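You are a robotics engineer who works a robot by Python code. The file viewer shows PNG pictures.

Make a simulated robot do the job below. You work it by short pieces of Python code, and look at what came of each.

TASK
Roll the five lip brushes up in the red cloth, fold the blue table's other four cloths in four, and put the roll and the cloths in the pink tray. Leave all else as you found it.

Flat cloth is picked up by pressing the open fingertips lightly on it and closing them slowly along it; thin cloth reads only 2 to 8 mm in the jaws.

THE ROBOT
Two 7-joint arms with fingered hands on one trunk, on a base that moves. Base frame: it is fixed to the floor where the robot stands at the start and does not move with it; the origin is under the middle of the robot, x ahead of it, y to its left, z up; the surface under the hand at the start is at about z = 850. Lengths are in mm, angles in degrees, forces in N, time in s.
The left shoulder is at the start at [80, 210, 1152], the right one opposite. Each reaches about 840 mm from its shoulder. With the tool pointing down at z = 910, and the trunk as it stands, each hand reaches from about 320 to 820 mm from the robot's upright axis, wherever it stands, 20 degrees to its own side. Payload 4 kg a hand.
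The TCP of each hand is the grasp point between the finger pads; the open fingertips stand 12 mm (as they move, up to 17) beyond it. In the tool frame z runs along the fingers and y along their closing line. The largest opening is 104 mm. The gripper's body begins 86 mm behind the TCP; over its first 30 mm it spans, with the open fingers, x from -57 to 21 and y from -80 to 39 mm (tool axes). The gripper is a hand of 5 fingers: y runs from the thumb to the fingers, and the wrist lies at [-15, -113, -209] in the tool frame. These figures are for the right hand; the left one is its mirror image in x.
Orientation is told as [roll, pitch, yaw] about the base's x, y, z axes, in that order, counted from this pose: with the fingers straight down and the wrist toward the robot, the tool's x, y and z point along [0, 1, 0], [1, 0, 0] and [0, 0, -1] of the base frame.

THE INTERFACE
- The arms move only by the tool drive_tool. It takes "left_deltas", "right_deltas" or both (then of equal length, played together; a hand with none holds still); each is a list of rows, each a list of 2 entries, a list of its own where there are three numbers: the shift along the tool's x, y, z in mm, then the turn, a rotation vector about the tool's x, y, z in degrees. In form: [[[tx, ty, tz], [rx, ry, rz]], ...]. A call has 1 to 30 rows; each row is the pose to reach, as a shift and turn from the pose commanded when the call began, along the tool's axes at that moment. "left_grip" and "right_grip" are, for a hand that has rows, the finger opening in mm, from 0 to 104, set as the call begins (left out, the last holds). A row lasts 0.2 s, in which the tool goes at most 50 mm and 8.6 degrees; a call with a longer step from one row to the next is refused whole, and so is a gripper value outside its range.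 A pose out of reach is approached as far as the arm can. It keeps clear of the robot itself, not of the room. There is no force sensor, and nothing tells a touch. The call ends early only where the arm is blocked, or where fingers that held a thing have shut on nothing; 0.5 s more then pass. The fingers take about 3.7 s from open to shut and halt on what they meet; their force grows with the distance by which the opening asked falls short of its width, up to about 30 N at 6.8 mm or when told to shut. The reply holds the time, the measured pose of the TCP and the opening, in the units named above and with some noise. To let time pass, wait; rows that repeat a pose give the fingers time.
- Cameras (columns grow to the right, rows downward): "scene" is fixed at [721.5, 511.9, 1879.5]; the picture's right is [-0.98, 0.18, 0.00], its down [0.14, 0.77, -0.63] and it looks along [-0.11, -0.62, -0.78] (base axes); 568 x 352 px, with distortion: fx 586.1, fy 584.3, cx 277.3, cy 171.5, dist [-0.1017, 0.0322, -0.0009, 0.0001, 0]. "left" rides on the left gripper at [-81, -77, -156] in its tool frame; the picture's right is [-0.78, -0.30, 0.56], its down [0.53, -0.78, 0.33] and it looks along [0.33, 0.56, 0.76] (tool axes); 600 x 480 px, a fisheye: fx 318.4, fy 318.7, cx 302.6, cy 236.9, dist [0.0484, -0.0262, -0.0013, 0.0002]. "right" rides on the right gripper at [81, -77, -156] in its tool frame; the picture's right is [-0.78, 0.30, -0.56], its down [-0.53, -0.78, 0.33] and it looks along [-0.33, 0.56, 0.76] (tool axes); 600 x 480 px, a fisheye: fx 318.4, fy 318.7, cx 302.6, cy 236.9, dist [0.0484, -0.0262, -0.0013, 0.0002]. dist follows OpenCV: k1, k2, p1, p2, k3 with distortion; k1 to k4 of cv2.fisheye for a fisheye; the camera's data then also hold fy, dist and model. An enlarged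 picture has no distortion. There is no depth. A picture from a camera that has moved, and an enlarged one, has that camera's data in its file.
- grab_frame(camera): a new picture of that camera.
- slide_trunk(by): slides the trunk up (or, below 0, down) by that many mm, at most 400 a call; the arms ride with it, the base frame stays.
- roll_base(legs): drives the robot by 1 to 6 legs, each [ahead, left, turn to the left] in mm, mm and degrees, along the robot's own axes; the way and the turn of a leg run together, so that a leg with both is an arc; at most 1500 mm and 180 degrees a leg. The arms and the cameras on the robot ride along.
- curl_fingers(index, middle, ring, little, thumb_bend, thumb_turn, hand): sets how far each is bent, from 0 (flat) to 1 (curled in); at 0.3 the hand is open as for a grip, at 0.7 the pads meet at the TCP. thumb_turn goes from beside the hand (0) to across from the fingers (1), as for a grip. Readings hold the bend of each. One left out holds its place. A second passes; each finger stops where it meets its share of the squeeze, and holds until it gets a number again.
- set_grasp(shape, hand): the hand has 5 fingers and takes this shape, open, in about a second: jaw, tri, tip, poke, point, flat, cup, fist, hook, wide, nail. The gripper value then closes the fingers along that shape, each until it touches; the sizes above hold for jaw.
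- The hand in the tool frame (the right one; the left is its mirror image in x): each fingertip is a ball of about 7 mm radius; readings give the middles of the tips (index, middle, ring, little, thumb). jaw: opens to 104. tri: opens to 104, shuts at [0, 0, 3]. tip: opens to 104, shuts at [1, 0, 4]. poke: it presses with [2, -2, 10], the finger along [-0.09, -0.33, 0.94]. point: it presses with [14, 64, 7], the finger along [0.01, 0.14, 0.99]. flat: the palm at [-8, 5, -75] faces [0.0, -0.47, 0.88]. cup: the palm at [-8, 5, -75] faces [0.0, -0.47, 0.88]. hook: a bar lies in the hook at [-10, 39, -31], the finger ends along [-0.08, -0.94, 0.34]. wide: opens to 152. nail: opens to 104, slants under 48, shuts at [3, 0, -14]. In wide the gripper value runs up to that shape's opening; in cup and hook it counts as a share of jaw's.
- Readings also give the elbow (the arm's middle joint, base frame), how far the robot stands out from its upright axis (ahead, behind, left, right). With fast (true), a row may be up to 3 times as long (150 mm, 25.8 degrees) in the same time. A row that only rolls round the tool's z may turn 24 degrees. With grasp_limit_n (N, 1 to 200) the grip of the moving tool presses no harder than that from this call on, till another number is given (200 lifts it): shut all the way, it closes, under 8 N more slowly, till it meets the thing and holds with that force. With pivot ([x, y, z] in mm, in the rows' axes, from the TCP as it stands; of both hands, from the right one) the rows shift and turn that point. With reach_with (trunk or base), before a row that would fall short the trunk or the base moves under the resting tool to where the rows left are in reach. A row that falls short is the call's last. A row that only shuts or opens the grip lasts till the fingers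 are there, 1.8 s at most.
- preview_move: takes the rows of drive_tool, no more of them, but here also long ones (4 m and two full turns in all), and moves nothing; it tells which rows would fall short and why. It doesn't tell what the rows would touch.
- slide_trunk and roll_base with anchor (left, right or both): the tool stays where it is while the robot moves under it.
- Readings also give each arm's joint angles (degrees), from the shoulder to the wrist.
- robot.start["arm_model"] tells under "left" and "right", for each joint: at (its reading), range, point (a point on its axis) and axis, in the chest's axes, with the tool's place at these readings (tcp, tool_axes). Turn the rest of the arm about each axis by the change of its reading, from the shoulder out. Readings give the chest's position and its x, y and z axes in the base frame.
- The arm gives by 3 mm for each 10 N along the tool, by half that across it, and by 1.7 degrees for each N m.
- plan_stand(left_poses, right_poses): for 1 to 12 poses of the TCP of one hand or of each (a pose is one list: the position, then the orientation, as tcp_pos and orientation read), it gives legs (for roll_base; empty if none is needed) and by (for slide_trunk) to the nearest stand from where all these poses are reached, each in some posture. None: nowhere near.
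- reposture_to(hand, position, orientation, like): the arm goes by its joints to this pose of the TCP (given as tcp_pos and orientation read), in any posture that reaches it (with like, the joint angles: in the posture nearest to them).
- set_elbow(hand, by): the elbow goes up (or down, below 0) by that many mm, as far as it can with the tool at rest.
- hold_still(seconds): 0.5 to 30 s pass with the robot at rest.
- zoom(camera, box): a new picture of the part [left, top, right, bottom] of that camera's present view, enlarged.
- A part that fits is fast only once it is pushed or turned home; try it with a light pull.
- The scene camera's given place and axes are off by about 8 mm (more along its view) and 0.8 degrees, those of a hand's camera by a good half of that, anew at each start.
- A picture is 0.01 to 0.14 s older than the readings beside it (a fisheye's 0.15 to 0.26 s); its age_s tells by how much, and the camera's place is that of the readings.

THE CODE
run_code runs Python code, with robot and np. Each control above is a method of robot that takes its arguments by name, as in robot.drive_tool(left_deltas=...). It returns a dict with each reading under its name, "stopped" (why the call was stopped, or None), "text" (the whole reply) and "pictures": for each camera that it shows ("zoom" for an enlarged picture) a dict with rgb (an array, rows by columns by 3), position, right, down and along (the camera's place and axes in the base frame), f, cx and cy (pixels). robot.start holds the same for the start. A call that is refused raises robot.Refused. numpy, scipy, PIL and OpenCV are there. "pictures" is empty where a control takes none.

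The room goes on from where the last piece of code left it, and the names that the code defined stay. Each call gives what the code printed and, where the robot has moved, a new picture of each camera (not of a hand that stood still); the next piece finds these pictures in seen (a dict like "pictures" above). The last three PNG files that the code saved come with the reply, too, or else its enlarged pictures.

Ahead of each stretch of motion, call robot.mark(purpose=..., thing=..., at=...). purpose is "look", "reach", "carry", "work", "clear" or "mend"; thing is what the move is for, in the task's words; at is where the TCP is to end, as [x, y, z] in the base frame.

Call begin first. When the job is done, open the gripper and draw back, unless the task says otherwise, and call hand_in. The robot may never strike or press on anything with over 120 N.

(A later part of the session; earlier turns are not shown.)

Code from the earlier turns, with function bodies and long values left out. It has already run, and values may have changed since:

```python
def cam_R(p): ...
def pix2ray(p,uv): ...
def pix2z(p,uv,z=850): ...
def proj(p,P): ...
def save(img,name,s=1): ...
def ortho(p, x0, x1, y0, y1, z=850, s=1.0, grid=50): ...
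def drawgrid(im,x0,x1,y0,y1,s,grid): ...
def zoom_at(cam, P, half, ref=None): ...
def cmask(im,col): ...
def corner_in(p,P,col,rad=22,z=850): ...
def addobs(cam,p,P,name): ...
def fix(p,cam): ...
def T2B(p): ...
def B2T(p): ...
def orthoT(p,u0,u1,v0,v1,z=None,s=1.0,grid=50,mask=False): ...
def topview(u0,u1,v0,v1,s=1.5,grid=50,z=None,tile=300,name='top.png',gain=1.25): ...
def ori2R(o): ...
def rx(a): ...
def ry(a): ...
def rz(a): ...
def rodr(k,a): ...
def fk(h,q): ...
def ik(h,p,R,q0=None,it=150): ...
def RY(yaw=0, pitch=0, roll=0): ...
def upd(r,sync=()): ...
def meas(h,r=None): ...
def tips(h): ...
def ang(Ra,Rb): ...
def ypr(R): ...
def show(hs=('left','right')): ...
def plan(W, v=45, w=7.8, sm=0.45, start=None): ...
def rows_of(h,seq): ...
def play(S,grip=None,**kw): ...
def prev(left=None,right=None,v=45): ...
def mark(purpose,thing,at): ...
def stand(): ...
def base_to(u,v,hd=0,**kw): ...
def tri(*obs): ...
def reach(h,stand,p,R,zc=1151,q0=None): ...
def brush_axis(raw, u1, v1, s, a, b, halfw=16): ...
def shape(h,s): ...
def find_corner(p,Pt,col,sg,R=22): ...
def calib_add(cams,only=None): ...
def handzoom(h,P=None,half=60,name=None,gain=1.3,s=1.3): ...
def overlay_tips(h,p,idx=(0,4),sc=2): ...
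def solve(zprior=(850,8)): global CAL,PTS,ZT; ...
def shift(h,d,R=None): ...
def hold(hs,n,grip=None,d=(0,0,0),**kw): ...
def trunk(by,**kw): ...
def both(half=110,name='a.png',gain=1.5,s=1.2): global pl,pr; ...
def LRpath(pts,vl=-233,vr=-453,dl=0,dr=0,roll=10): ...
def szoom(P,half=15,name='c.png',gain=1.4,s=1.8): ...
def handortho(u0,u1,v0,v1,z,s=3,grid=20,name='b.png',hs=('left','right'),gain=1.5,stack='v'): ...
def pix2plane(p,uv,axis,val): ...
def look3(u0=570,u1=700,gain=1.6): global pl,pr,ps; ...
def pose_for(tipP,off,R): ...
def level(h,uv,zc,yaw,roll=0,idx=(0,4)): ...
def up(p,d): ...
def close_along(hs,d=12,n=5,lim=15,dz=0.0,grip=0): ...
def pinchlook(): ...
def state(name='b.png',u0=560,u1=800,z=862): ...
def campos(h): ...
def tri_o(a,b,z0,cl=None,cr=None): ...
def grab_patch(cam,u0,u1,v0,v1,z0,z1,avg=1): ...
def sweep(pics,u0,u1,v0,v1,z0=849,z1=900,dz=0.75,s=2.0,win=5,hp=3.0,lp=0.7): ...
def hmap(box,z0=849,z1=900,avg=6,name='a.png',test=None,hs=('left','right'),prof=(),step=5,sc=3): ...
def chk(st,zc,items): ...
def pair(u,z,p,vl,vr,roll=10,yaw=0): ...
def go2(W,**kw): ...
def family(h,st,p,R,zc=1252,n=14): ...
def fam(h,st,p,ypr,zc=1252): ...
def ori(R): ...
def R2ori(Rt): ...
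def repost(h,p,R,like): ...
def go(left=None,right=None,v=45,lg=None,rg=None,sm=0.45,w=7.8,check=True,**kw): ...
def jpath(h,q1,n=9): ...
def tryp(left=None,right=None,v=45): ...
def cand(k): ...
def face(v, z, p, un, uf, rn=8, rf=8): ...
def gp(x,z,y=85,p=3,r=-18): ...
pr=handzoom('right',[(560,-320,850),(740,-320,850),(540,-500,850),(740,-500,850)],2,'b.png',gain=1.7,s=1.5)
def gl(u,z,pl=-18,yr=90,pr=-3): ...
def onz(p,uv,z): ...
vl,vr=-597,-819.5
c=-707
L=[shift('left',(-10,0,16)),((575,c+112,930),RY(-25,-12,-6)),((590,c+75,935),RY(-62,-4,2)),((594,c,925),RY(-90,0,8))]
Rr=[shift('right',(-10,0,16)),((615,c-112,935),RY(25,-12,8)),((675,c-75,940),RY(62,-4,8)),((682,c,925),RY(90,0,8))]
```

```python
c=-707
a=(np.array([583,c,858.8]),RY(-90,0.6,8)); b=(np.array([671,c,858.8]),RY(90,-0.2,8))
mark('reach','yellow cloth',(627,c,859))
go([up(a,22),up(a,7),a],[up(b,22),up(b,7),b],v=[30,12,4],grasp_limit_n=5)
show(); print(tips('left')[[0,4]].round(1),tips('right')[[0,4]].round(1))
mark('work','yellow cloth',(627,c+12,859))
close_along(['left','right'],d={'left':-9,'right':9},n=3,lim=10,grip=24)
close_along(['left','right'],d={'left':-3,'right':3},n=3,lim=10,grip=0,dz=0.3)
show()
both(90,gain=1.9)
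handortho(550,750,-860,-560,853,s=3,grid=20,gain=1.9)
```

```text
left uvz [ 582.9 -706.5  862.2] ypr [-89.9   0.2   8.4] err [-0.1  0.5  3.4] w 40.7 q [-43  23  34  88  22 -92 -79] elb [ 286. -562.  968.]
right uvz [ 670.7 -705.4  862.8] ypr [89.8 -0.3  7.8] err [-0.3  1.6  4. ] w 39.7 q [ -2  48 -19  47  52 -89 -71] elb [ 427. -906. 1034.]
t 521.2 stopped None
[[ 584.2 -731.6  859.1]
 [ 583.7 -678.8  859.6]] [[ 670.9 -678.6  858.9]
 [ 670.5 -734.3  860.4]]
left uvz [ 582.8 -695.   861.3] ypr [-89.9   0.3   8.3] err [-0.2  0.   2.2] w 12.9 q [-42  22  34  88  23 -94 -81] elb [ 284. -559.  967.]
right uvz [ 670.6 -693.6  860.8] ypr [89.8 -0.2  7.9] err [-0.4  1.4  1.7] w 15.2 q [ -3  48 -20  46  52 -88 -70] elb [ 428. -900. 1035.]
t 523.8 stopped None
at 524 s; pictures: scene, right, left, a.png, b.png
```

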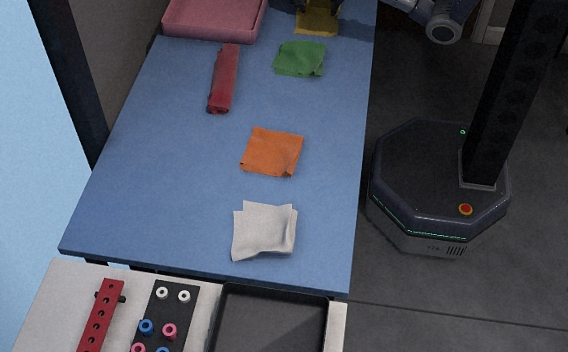

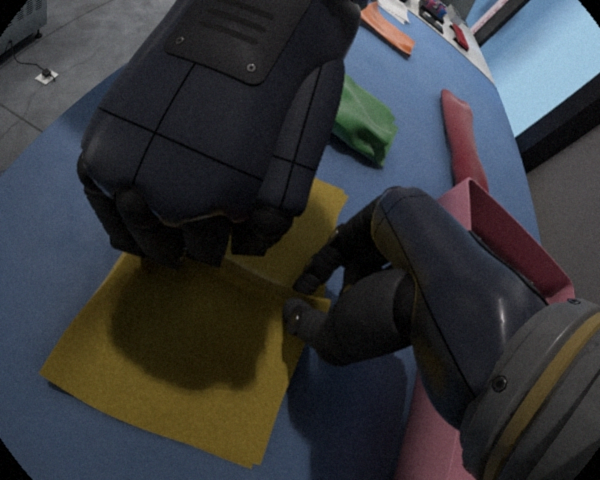

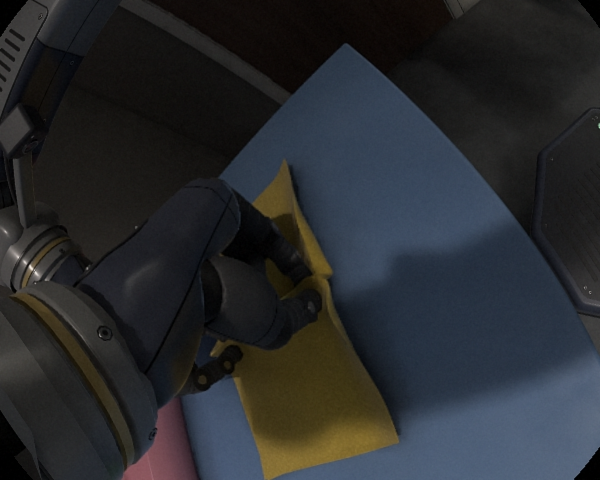

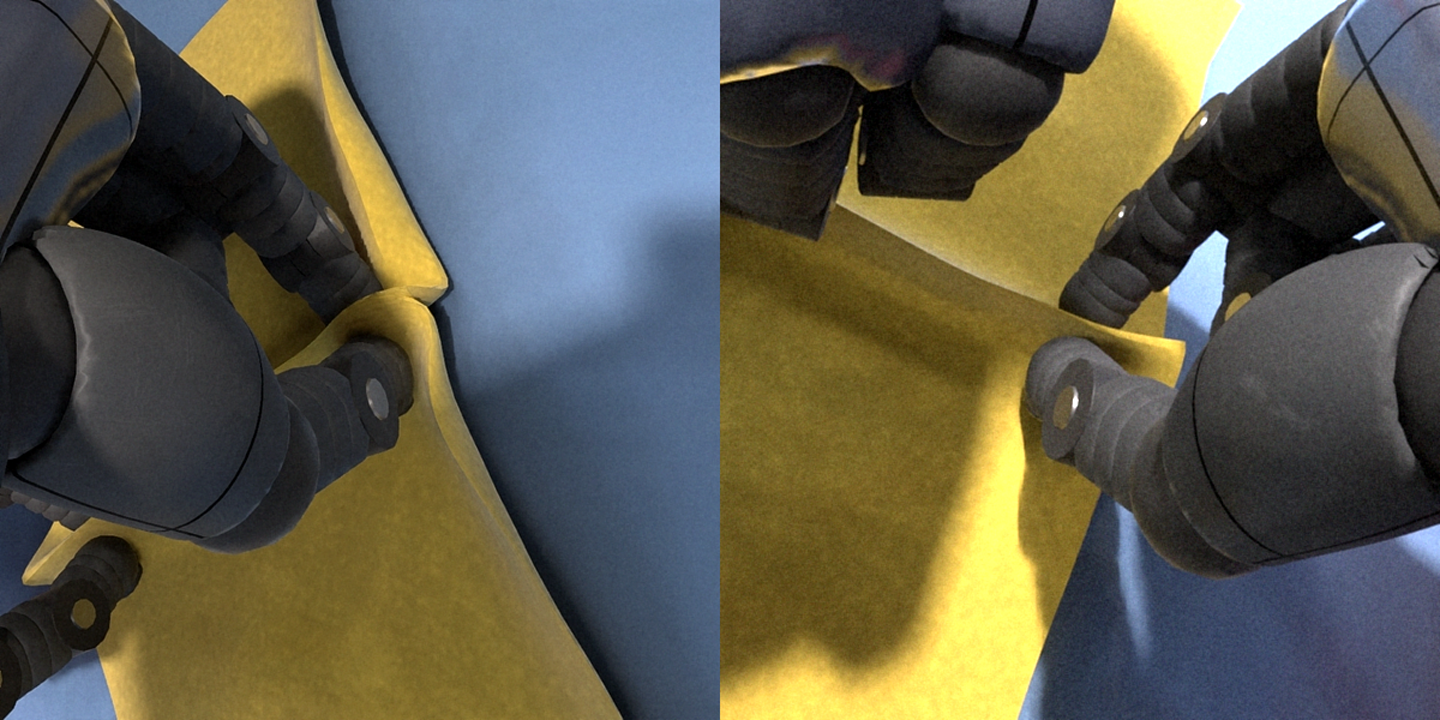

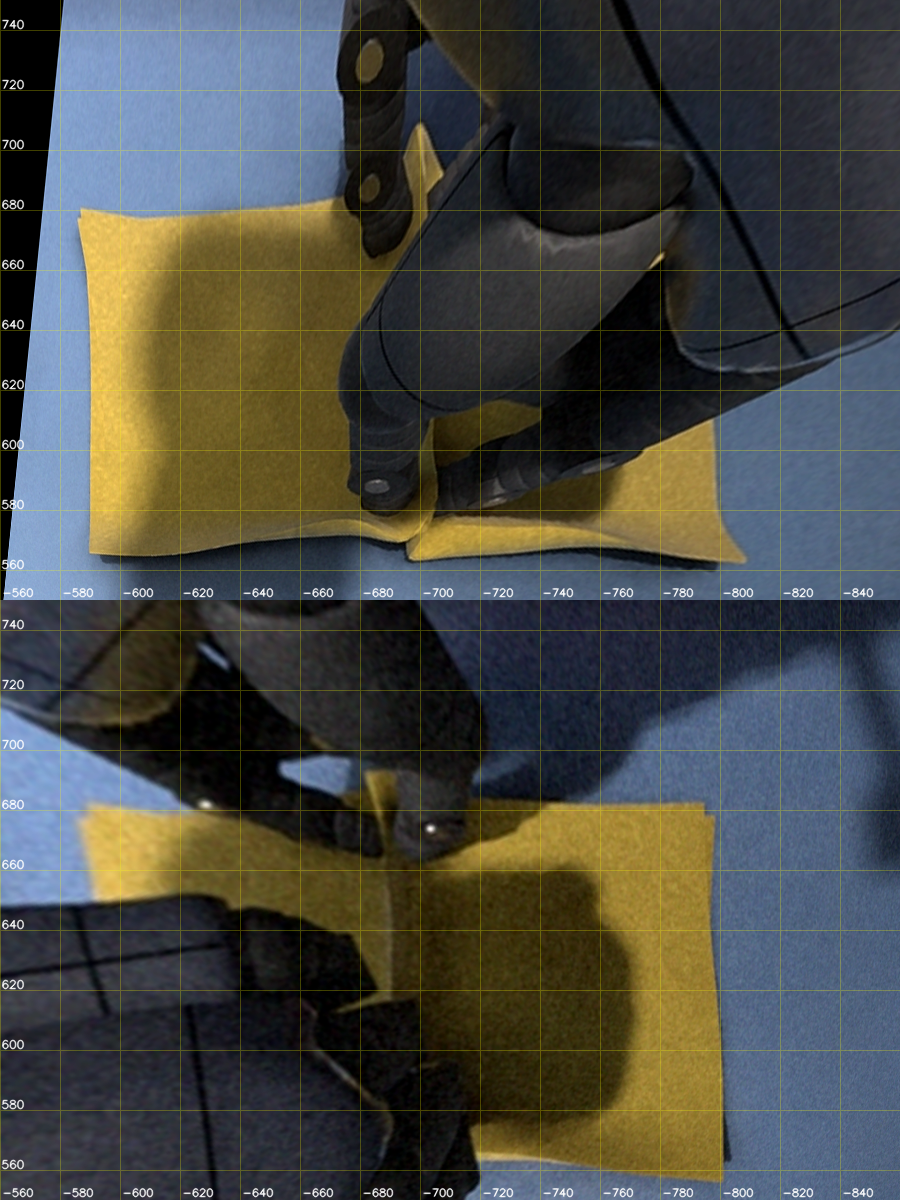

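```python
def facex(v,z,p,un,uf,rn=8,rf=8,off=(0,0)):
    return face(v-off[1],z,p,un-off[0],uf-off[0],rn,rf)
def laypath(v0,sgn,un,uf,zf=853,Lh=112,rn=8,rf=8,off=(0,0),pm=14):
    # v0: where the lower edge touches down; sgn=+1 lays leftward
    k=Lh/112
    T=[(0,1030-850+0,0),(4,126*k,8),(26,110*k,pm),(60,90*k,pm+2),(90,64*k,pm+2),(114,42,pm),(130,25,pm)]
    return [facex(v0+sgn*d*k,zf+z,sgn*p,un,uf,rn,rf,off) for d,z,p in T]
lift=[face(-695,880,0,583,671),face(-695,950,0,600,689),face(-695,1033,0,652,741,10,4)]
print(tryp([w[0] for w in lift],[w[1] for w in lift]))
for off in [(170,117),(180,137),(160,97)]:
  for v0,sg in [(-545,-1),(-825,1),(-690,-1),(-680,1)]:
    for rn,rf in [(8,8),(12,2)]:
        W=lift+laypath(v0,sg,822,911,rn=rn,rf=rf,off=off)
        print(off,v0,sg,rn,rf,tryp([w[0] for w in W],[w[1] for w in W],v=25))
```

```text
(6, 'every row is in reach')
(170, 117) -545 -1 8 8 (19, 'every row is in reach')
(170, 117) -545 -1 12 2 (19, 'every row is in reach')
(170, 117) -825 1 8 8 (28, 'every row is in reach')
(170, 117) -825 1 12 2 (28, 'every row is in reach')
(170, 117) -690 -1 8 8 (22, 'right hand would fall short: row 19, 20, 21, 22 (row 19: joint 4 at its end (1 is at the shoulder); short by 20.0 mm and 0.0 degrees; the last pose is in reach with the t')
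(170, 117) -690 -1 12 2 (22, 'right hand would fall short: row 21, 22 (row 21: joint 4 at its end (1 is at the shoulder); short by 7.0 mm and 0.0 degrees; the last pose is in reach with the trunk move')
(170, 117) -680 1 8 8 (22, 'right hand would fall short: row 21, 22 (row 21: joint 4 at its end (1 is at the shoulder); short by 13.0 mm and 0.0 degrees; the last pose is in reach with the trunk mov')
(170, 117) -680 1 12 2 (22, 'every row is in reach')
(180, 137) -545 -1 8 8 (18, 'every row is in reach')
(180, 137) -545 -1 12 2 (18, 'every row is in reach')
(180, 137) -825 1 8 8 (28, 'every row is in reach')
(180, 137) -825 1 12 2 (28, 'every row is in reach')
(180, 137) -690 -1 8 8 (23, 'right hand would fall short: row 20, 21, 22, 23 (row 20: joint 4 at its end (1 is at the shoulder); short by 8.0 mm and 0.0 degrees; the last pose is in reach with the tr')
(180, 137) -690 -1 12 2 (23, 'right hand would fall short: row 23 (row 23: joint 4 at its end (1 is at the shoulder); short by 13.0 mm and 0.0 degrees; the last pose is in reach with the trunk moved b')
(180, 137) -680 1 8 8 (23, 'every row is in reach')
(180, 137) -680 1 12 2 (23, 'every row is in reach')
(160, 97) -545 -1 8 8 (20, 'right hand would fall short: row 19, 20 (row 19: joint 4 at its end (1 is at the shoulder); short by 25.0 mm and 1.0 degrees; the last pose is in reach with the trunk mov')
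(160, 97) -545 -1 12 2 (20, 'every row is in reach')
(160, 97) -825 1 8 8 (27, 'every row is in reach')
(160, 97) -825 1 12 2 (27, 'every row is in reach')
(160, 97) -690 -1 8 8 (21, 'right hand would fall short: row 17, 18, 19, 20, 21 (row 17: joint 4 at its end (1 is at the shoulder); short by 11.0 mm and 0.0 degrees; the last pose is in reach with t')
(160, 97) -690 -1 12 2 (21, 'right hand would fall short: row 20, 21 (row 20: joint 4 at its end (1 is at the shoulder); short by 13.0 mm and 0.0 degrees; the last pose is in reach with the trunk mov')
(160, 97) -680 1 8 8 (21, 'right hand would fall short: row 18, 19, 20, 21 (row 18: joint 4 at its end (1 is at the shoulder); short by 20.0 mm and 0.0 degrees; no clear posture reaches the last po')
(160, 97) -680 1 12 2 (21, 'right hand would fall short: row 21 (row 21: joint 4 at its end (1 is at the shoulder); short by 14.0 mm and 0.0 degrees; the last pose is in reach with the trunk moved b')
at 524 s; pictures: scene
```

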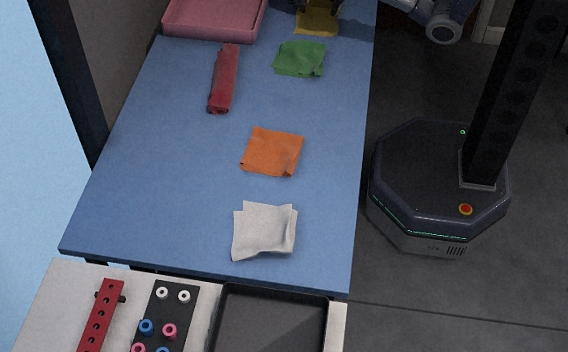

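```python
mark('work','yellow cloth',(696,-695,1033))
lift=[face(-695,880,0,583,671),face(-695,950,0,596,685),face(-695,1000,0,622,711,9,6),face(-695,1033,0,642,731,10,4)]
go2(lift,v=[10,18,20,16])
show()
both(170,gain=1.9)
handortho(590,790,-780,-620,925,s=3,grid=20,stack='h',gain=1.9)
```

```text
left uvz [ 642.5 -693.4 1033.3] ypr [-89.9   0.   10.1] err [0.5 1.6 0.3] w 8.7 q [ -32   49   28   87   15 -115  -75] elb [ 396. -608. 1041.]
right uvz [ 730.9 -692.9 1033.2] ypr [90.1  0.3  4. ] err [-0.1  2.1  0.2] w 12.7 q [ -4  70 -19  41  55 -98 -63] elb [ 493. -891. 1129.]
t 527.0 stopped None
at 528 s; pictures: scene, right, left, a.png, b.png
```

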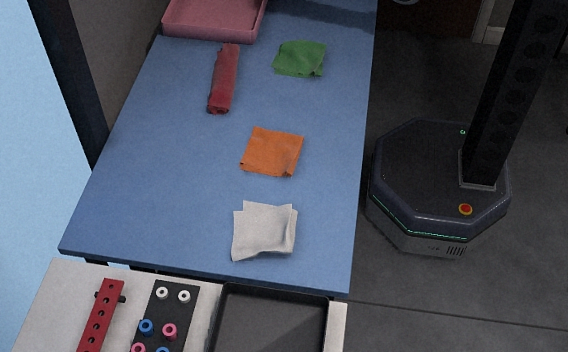

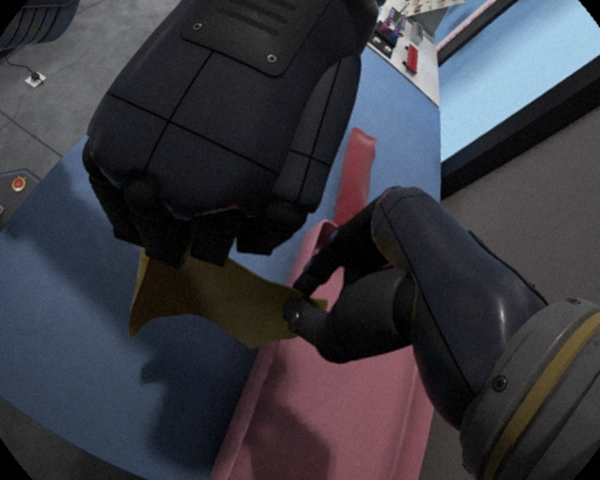

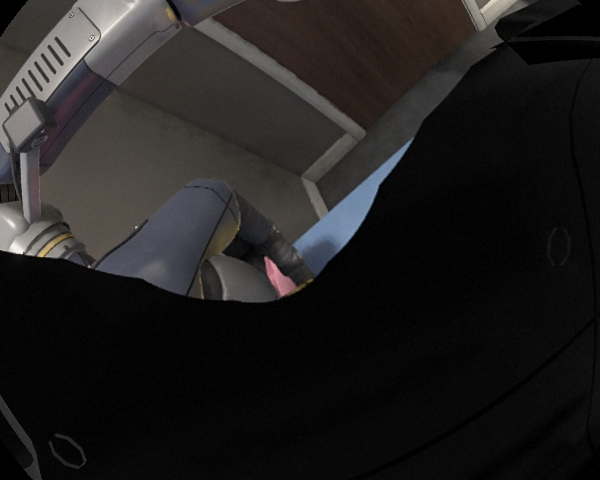

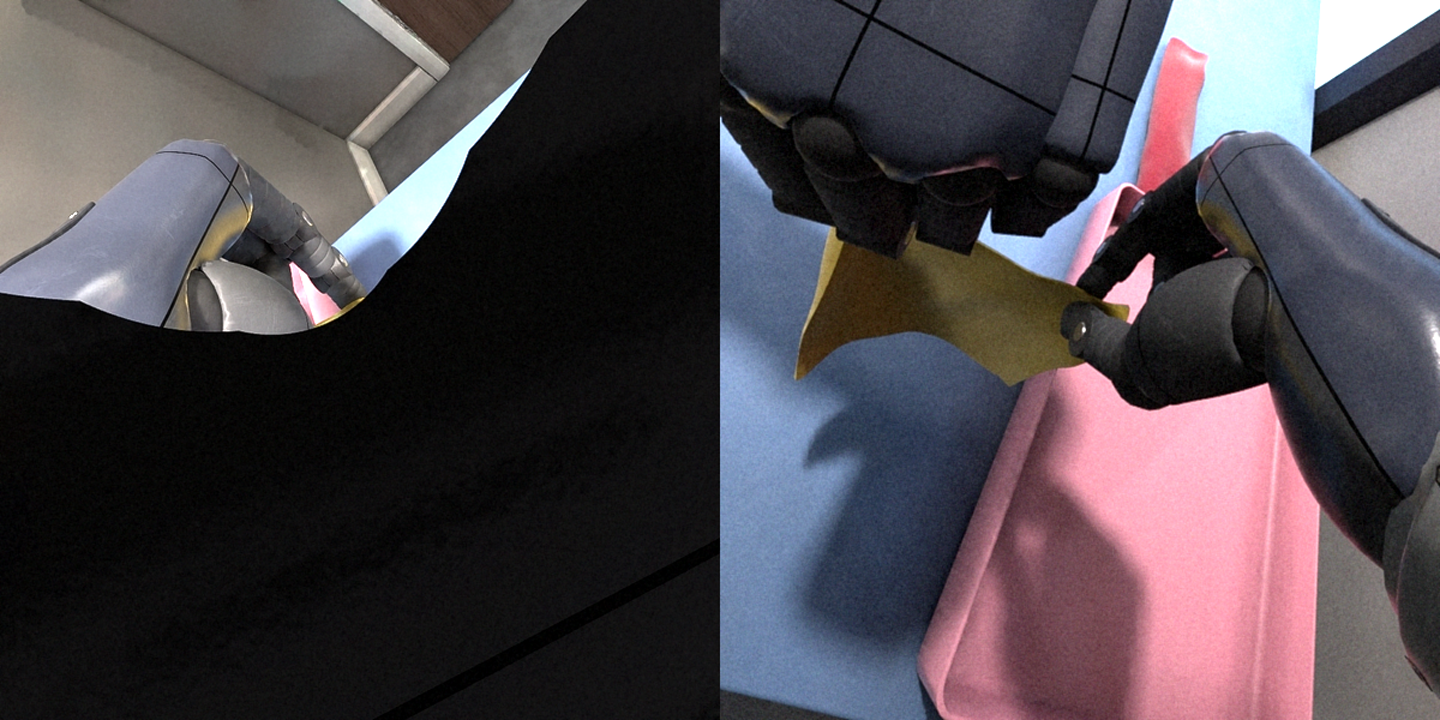

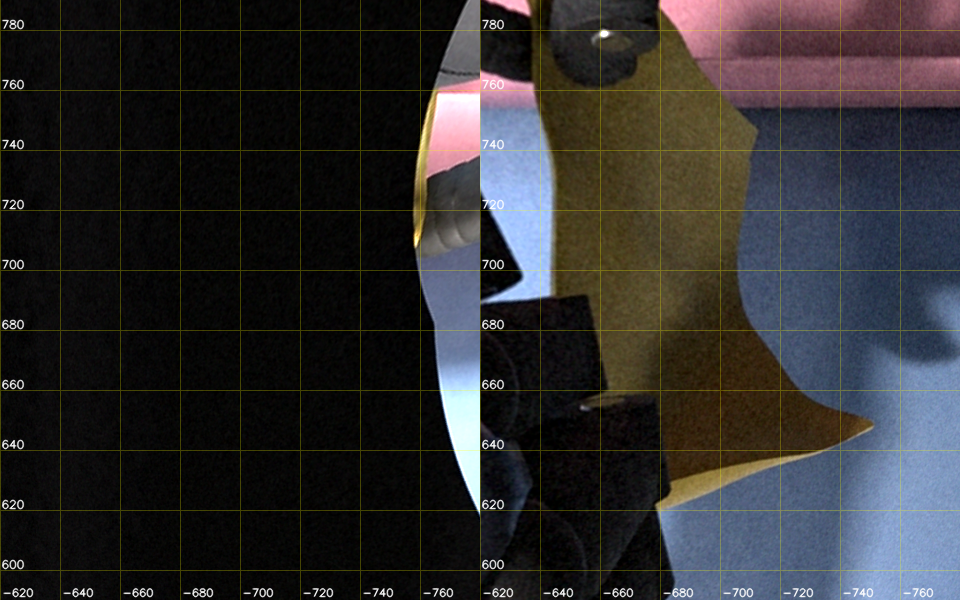

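```python
mark('carry','yellow cloth',(866,-560,1033))
base_to(320,-562,0)
show()
both(170,gain=1.9)
szoom([(790,-520,900),(950,-520,900),(870,-600,950),(870,-600,860)],20,name='c.png',gain=1.8)
```

```text
stand (np.float64(316.2), np.float64(-556.6), -0.4) None
left uvz [ 820.9 -560.  1033. ] ypr [-90.   -0.1  10.1] err [0. 0. 0.] w 8.7 q [ -32   49   28   87   15 -115  -75] elb [ 575. -474. 1041.]
right uvz [ 909.8 -559.6 1033. ] ypr [89.9  0.3  4. ] err [0. 0. 0.] w 12.7 q [ -4  70 -19  41  55 -98 -63] elb [ 671. -758. 1129.]
t 530.5 stopped None
at 532 s; pictures: scene, right, left, a.png, c.png
```

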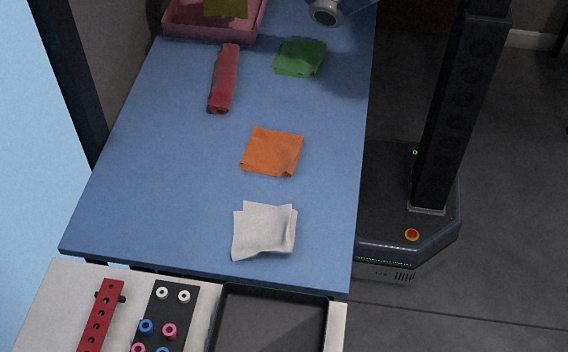

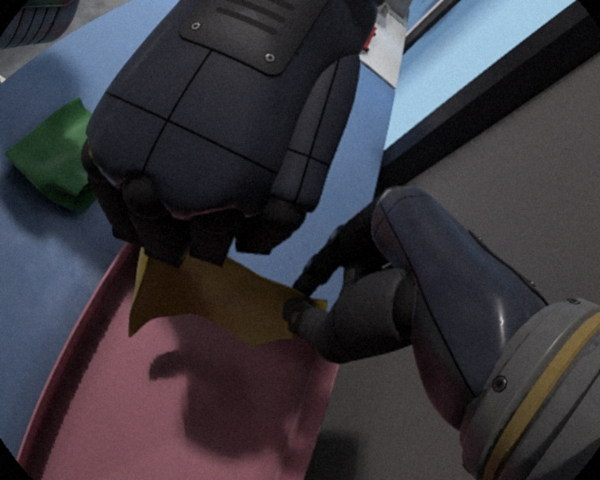

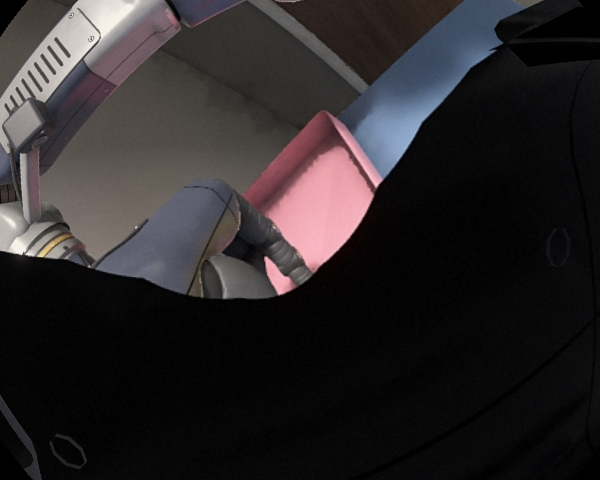

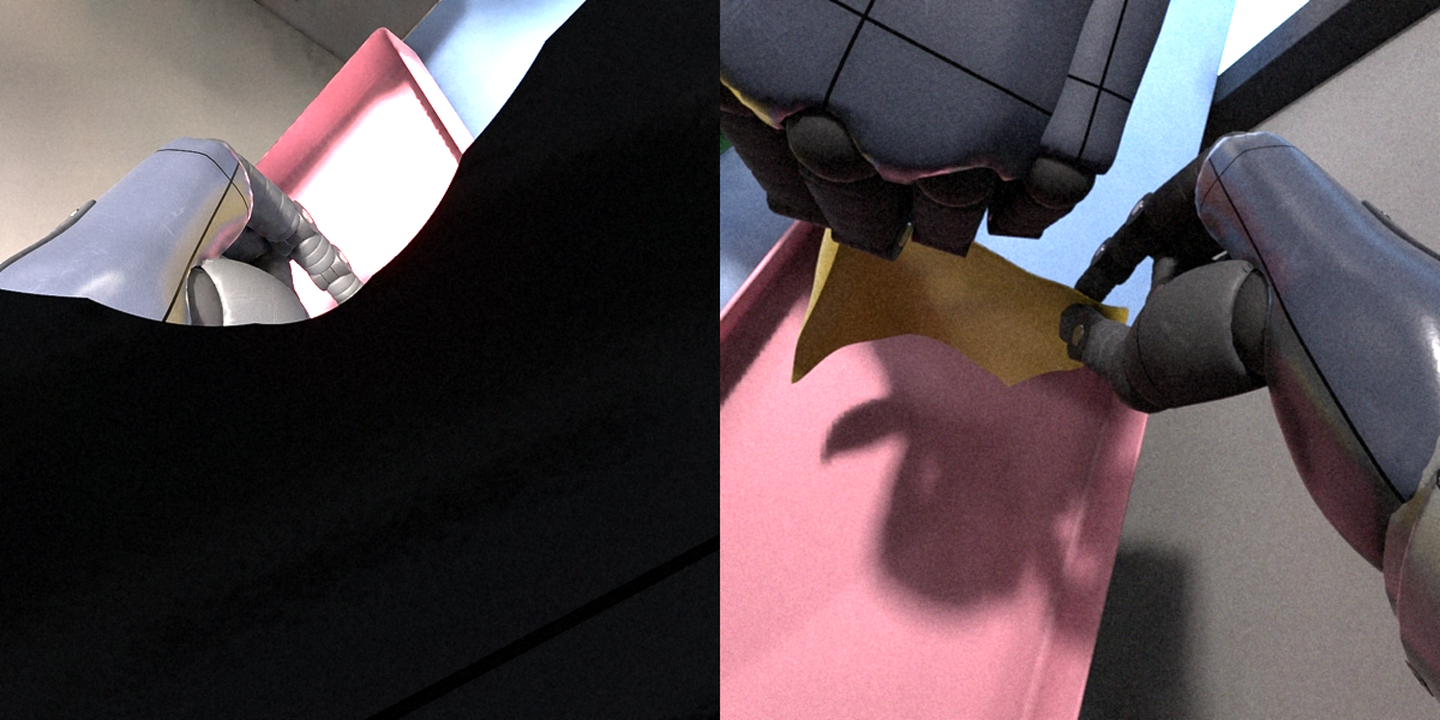

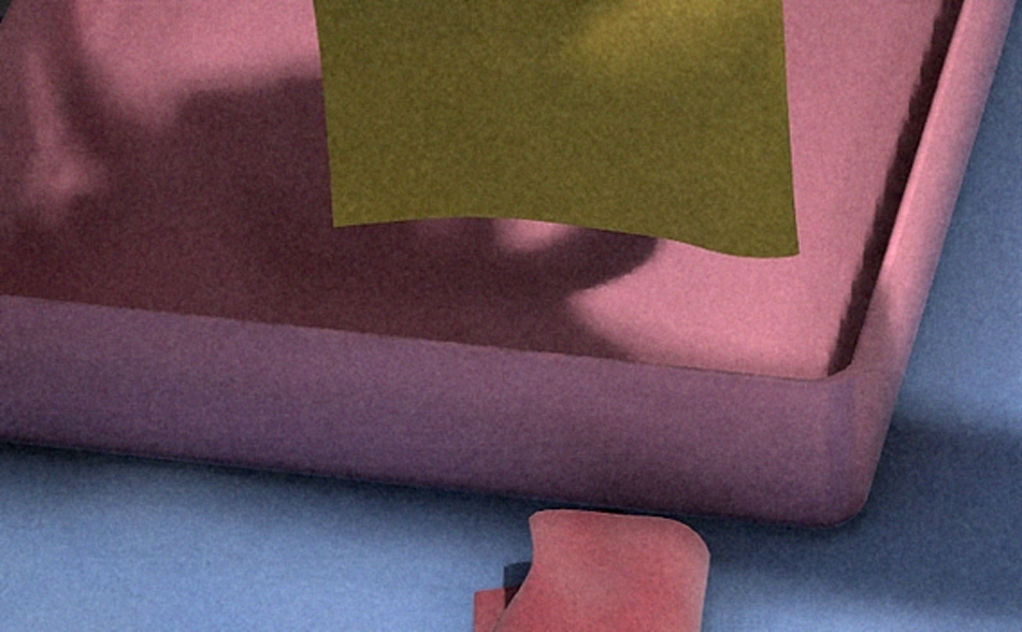

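```python
ps=szoom([(790,-520,900),(950,-520,900),(870,-600,950),(870,-600,860)],20,name=None)
print(tri((pr,((1010-720)/1.2,385/1.2)),(ps,(333/1.8,226/1.8))))
for z in (915,925,935,945):
    P=onz(pr,((793-720)/1.2,383/1.2),z); print(P,np.linalg.norm(P-meas('left')[0]).round(0), onz(ps,(798/1.8,253/1.8),z),onz(ps,(333/1.8,226/1.8),z))
handortho(760,1060,-880,-500,854,s=2.5,grid=20,hs=('right',),gain=1.6)
```

```text
(array([ 933.3, -570.3,  892. ]), [3.5, 3.5])
[ 827.2 -617.7  915. ] 132.0 [ 798.4 -547.7  915. ] [ 919.6 -538.8  915. ]
[ 827.5 -618.4  925. ] 123.0 [ 795.4 -534.4  925. ] [ 915.3 -525.6  925. ]
[ 827.8 -619.1  935. ] 115.0 [ 792.3 -521.2  935. ] [ 911.  -512.4  935. ]
[ 828.2 -619.9  945. ] 107.0 [ 789.3 -507.9  945. ] [ 906.7 -499.3  945. ]
at 532 s; pictures: b.png
```

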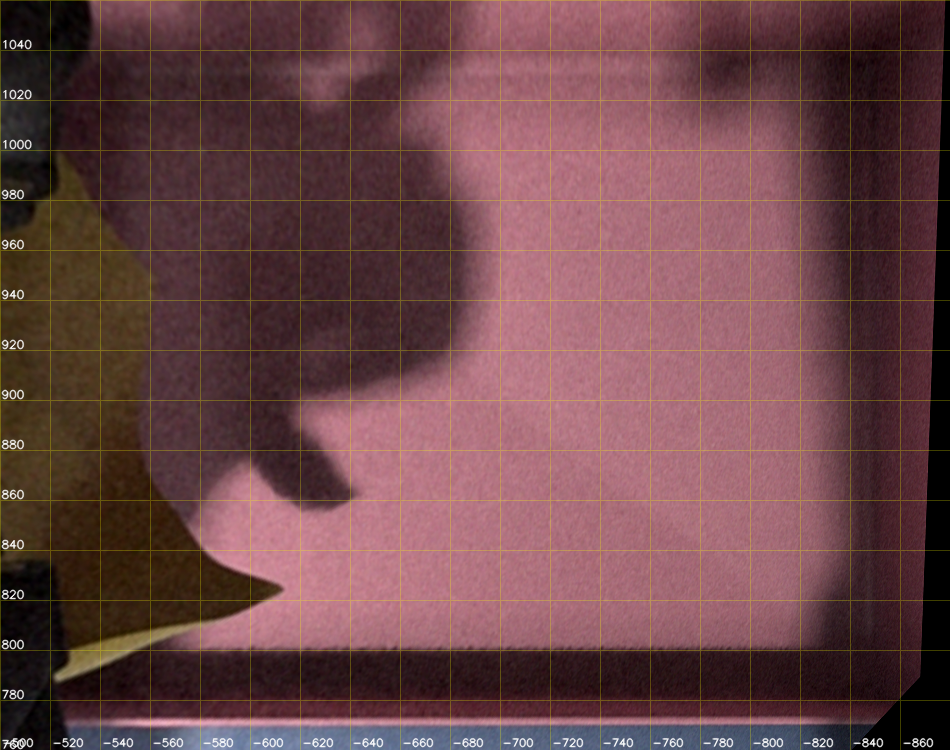

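```python
un,uf=828,917
F=lambda v,z,p,rn=11,rf=3: face(v,z,p,un,uf,rn,rf)
W=[F(-690,1018,0),F(-772,990,0),F(-808,978,0)]
W2=[F(-792,969,8),F(-770,961,14),F(-745,946,16),F(-718,921,16),F(-697,896,14),F(-681,877,14)]
print(tryp([w[0] for w in W+W2],[w[1] for w in W+W2],v=20))
mark('carry','yellow cloth',(872,-681,877))
go2(W,v=[28,24,14])
show()
both(170,gain=1.9)
handortho(760,1000,-880,-700,860,s=3,grid=20,stack='h',gain=1.9)
```

```text
(23, 'every row is in reach')
left uvz [ 827.8 -808.6  978.3] ypr [-90.1  -0.1  10.9] err [-0.2 -0.6  0.3] w 4.2 q [-48  60  20  48   8 -77 -60] elb [ 560. -543. 1086.]
right uvz [ 917.  -808.   978.3] ypr [89.8  0.   3.2] err [-0.  -0.   0.3] w 12.7 q [  20   69  -17   31   53 -106  -92] elb [ 650. -869. 1124.]
t 535.8 stopped None
at 537 s; pictures: scene, right, left, a.png, b.png
```

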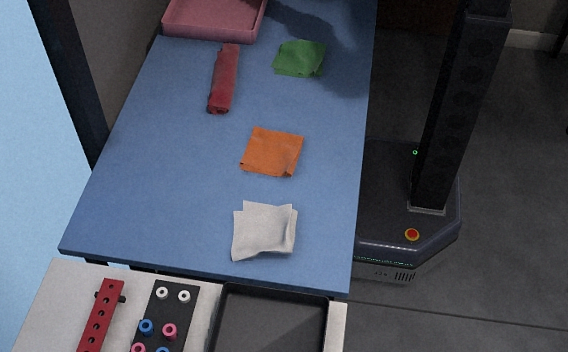

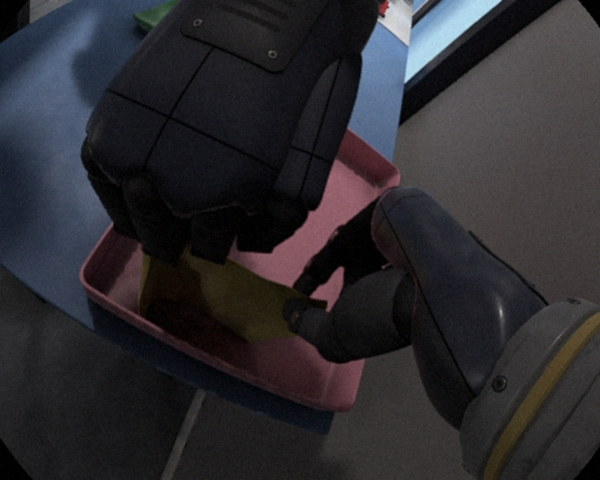

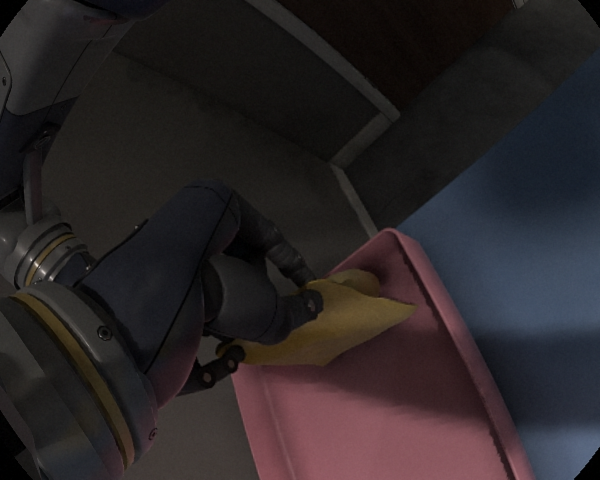

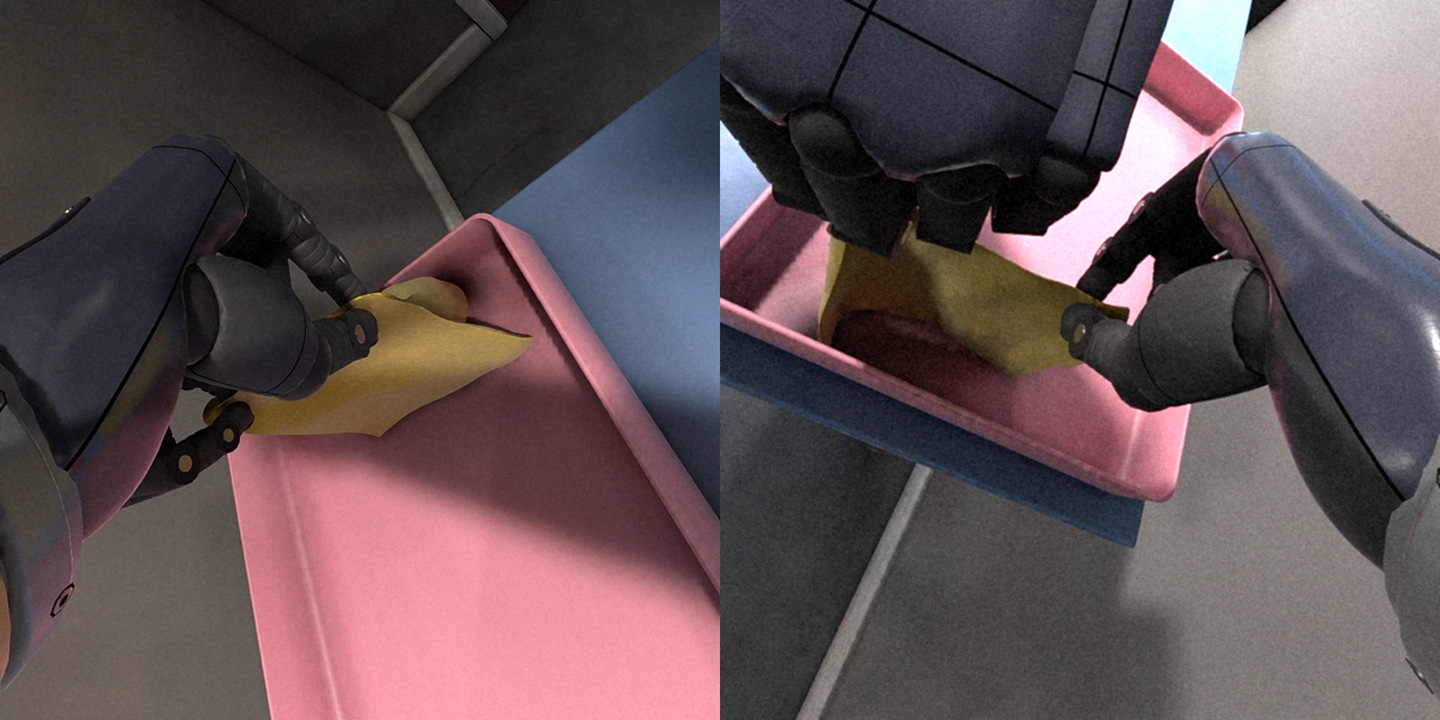

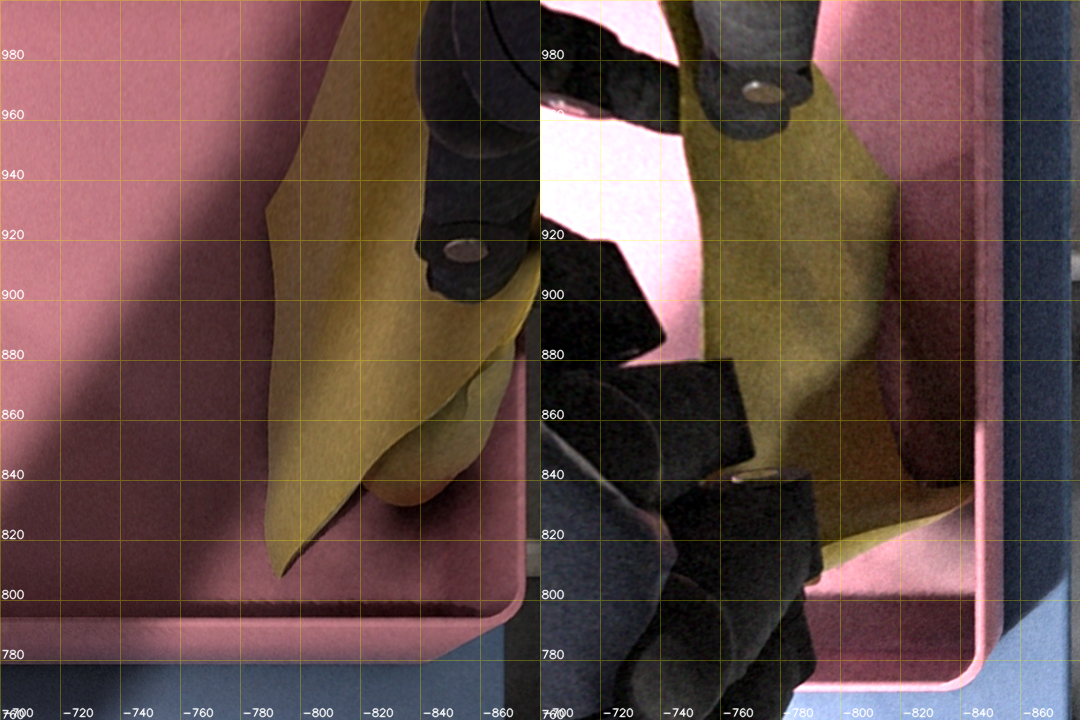

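```python
W2=[F(-794,969,8),F(-773,961,14),F(-748,946,16),F(-721,921,16),F(-700,896,14),F(-684,877,14)]
go2(W2,v=[12,14,16,16,14,10])
show()
both(170,gain=1.9)
handortho(760,1000,-860,-640,860,s=3,grid=20,stack='h',gain=1.9)
```

```text
left uvz [ 827.1 -683.7  877.5] ypr [-90.  -13.9  11. ] err [-0.9  0.3  0.5] w 4.2 q [-42  35  32  67  30 -77 -83] elb [ 509. -466.  996.]
right uvz [ 916.8 -684.1  877.3] ypr [89.9 13.9  2.9] err [-0.2 -0.1  0.3] w 12.7 q [  4  60 -24  34  44 -90 -79] elb [ 644. -798. 1083.]
t 540.2 stopped None
at 540 s; pictures: scene, right, left, a.png, b.png
```

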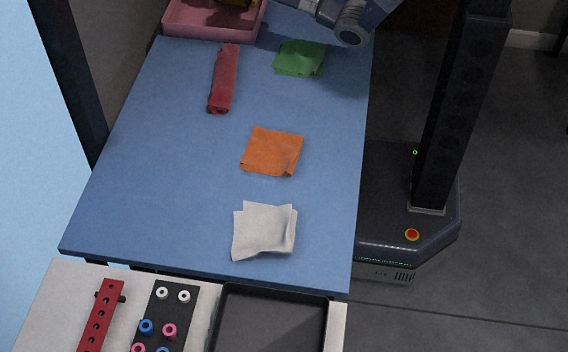

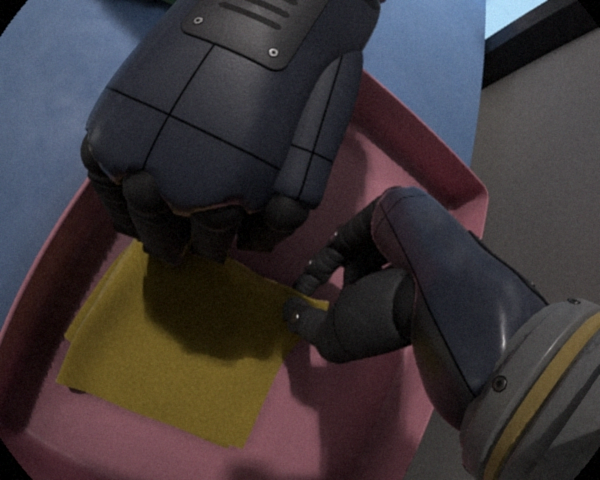

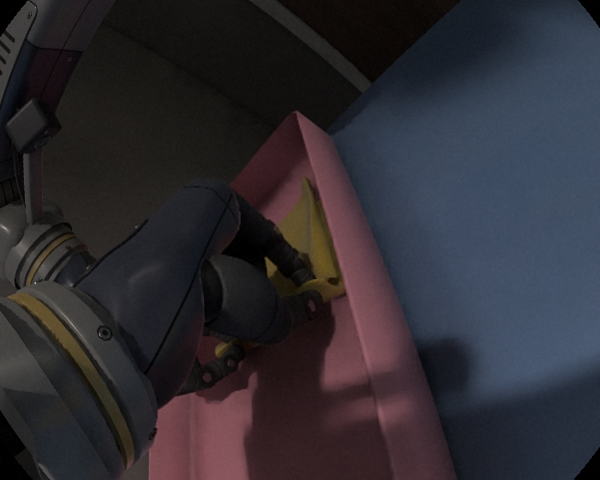

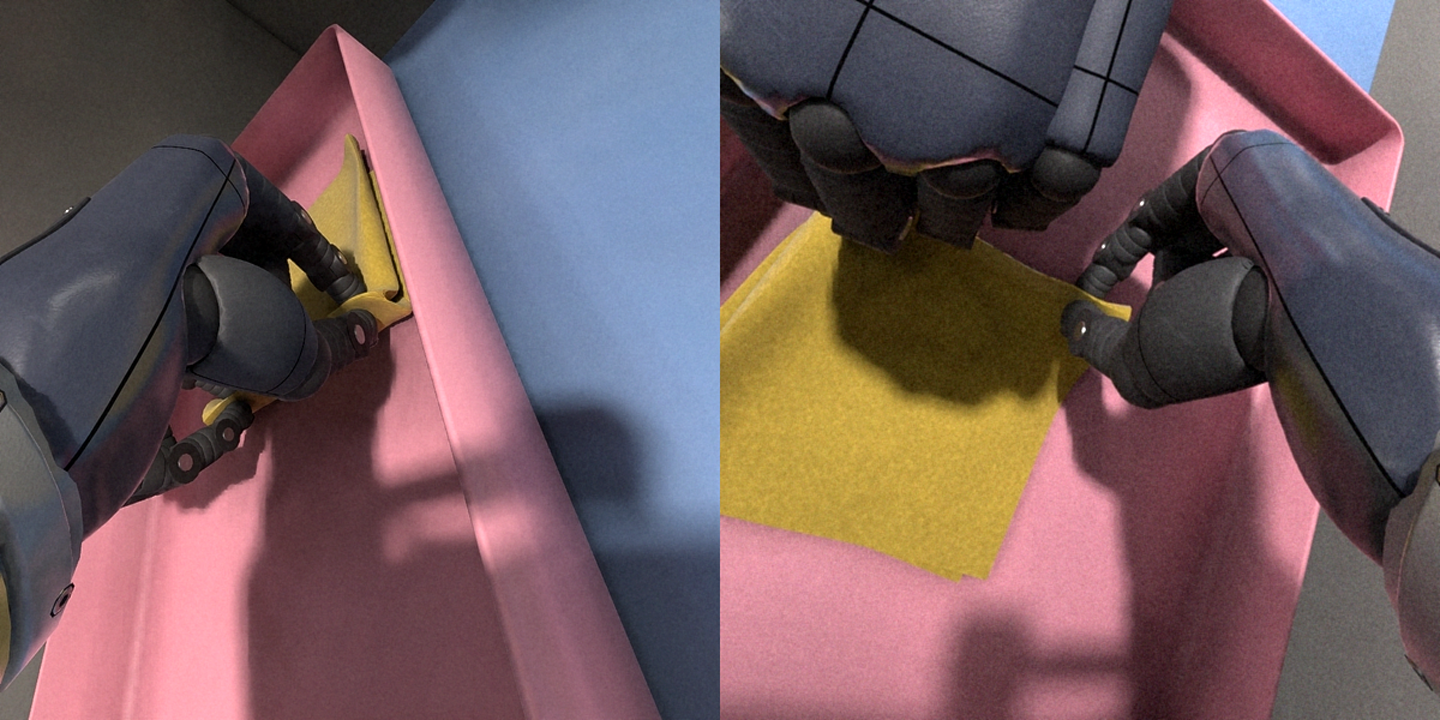

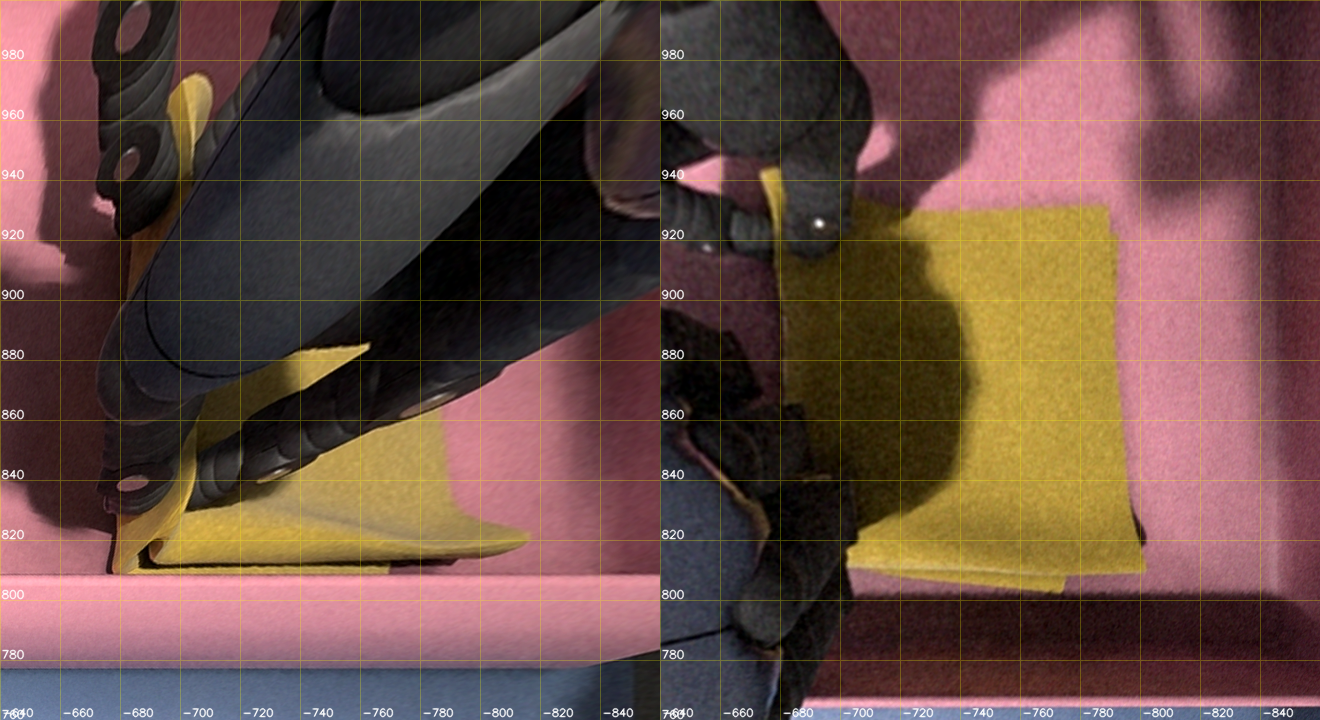

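```python
mark('clear','yellow cloth',(872,-640,935))
hold(['left','right'],4,30,d=(0,15,3),grasp_limit_n=200)
W=[F(-655,888,12),F(-640,935,6)]
go2(W,v=[10,22])
show()
both(170,gain=1.9)
handortho(760,1000,-860,-620,860,s=3,grid=20,stack='h',gain=1.9)
szoom([(790,-640,860),(950,-640,860),(870,-760,860)],15,name='c.png',gain=1.8)
```

```text
left uvz [ 827.3 -641.4  934.8] ypr [-89.9  -5.9  10.8] err [-0.7 -1.4 -0.2] w 29.8 q [-40  40  30  76  21 -91 -76] elb [ 527. -472. 1008.]
right uvz [ 916.8 -640.8  935.2] ypr [90.   5.9  3.1] err [-0.2 -0.8  0.2] w 29.4 q [  3  62 -22  38  51 -94 -75] elb [ 652. -793. 1094.]
t 543.8 stopped None
at 544 s; pictures: scene, right, left, a.png, b.png, c.png
```

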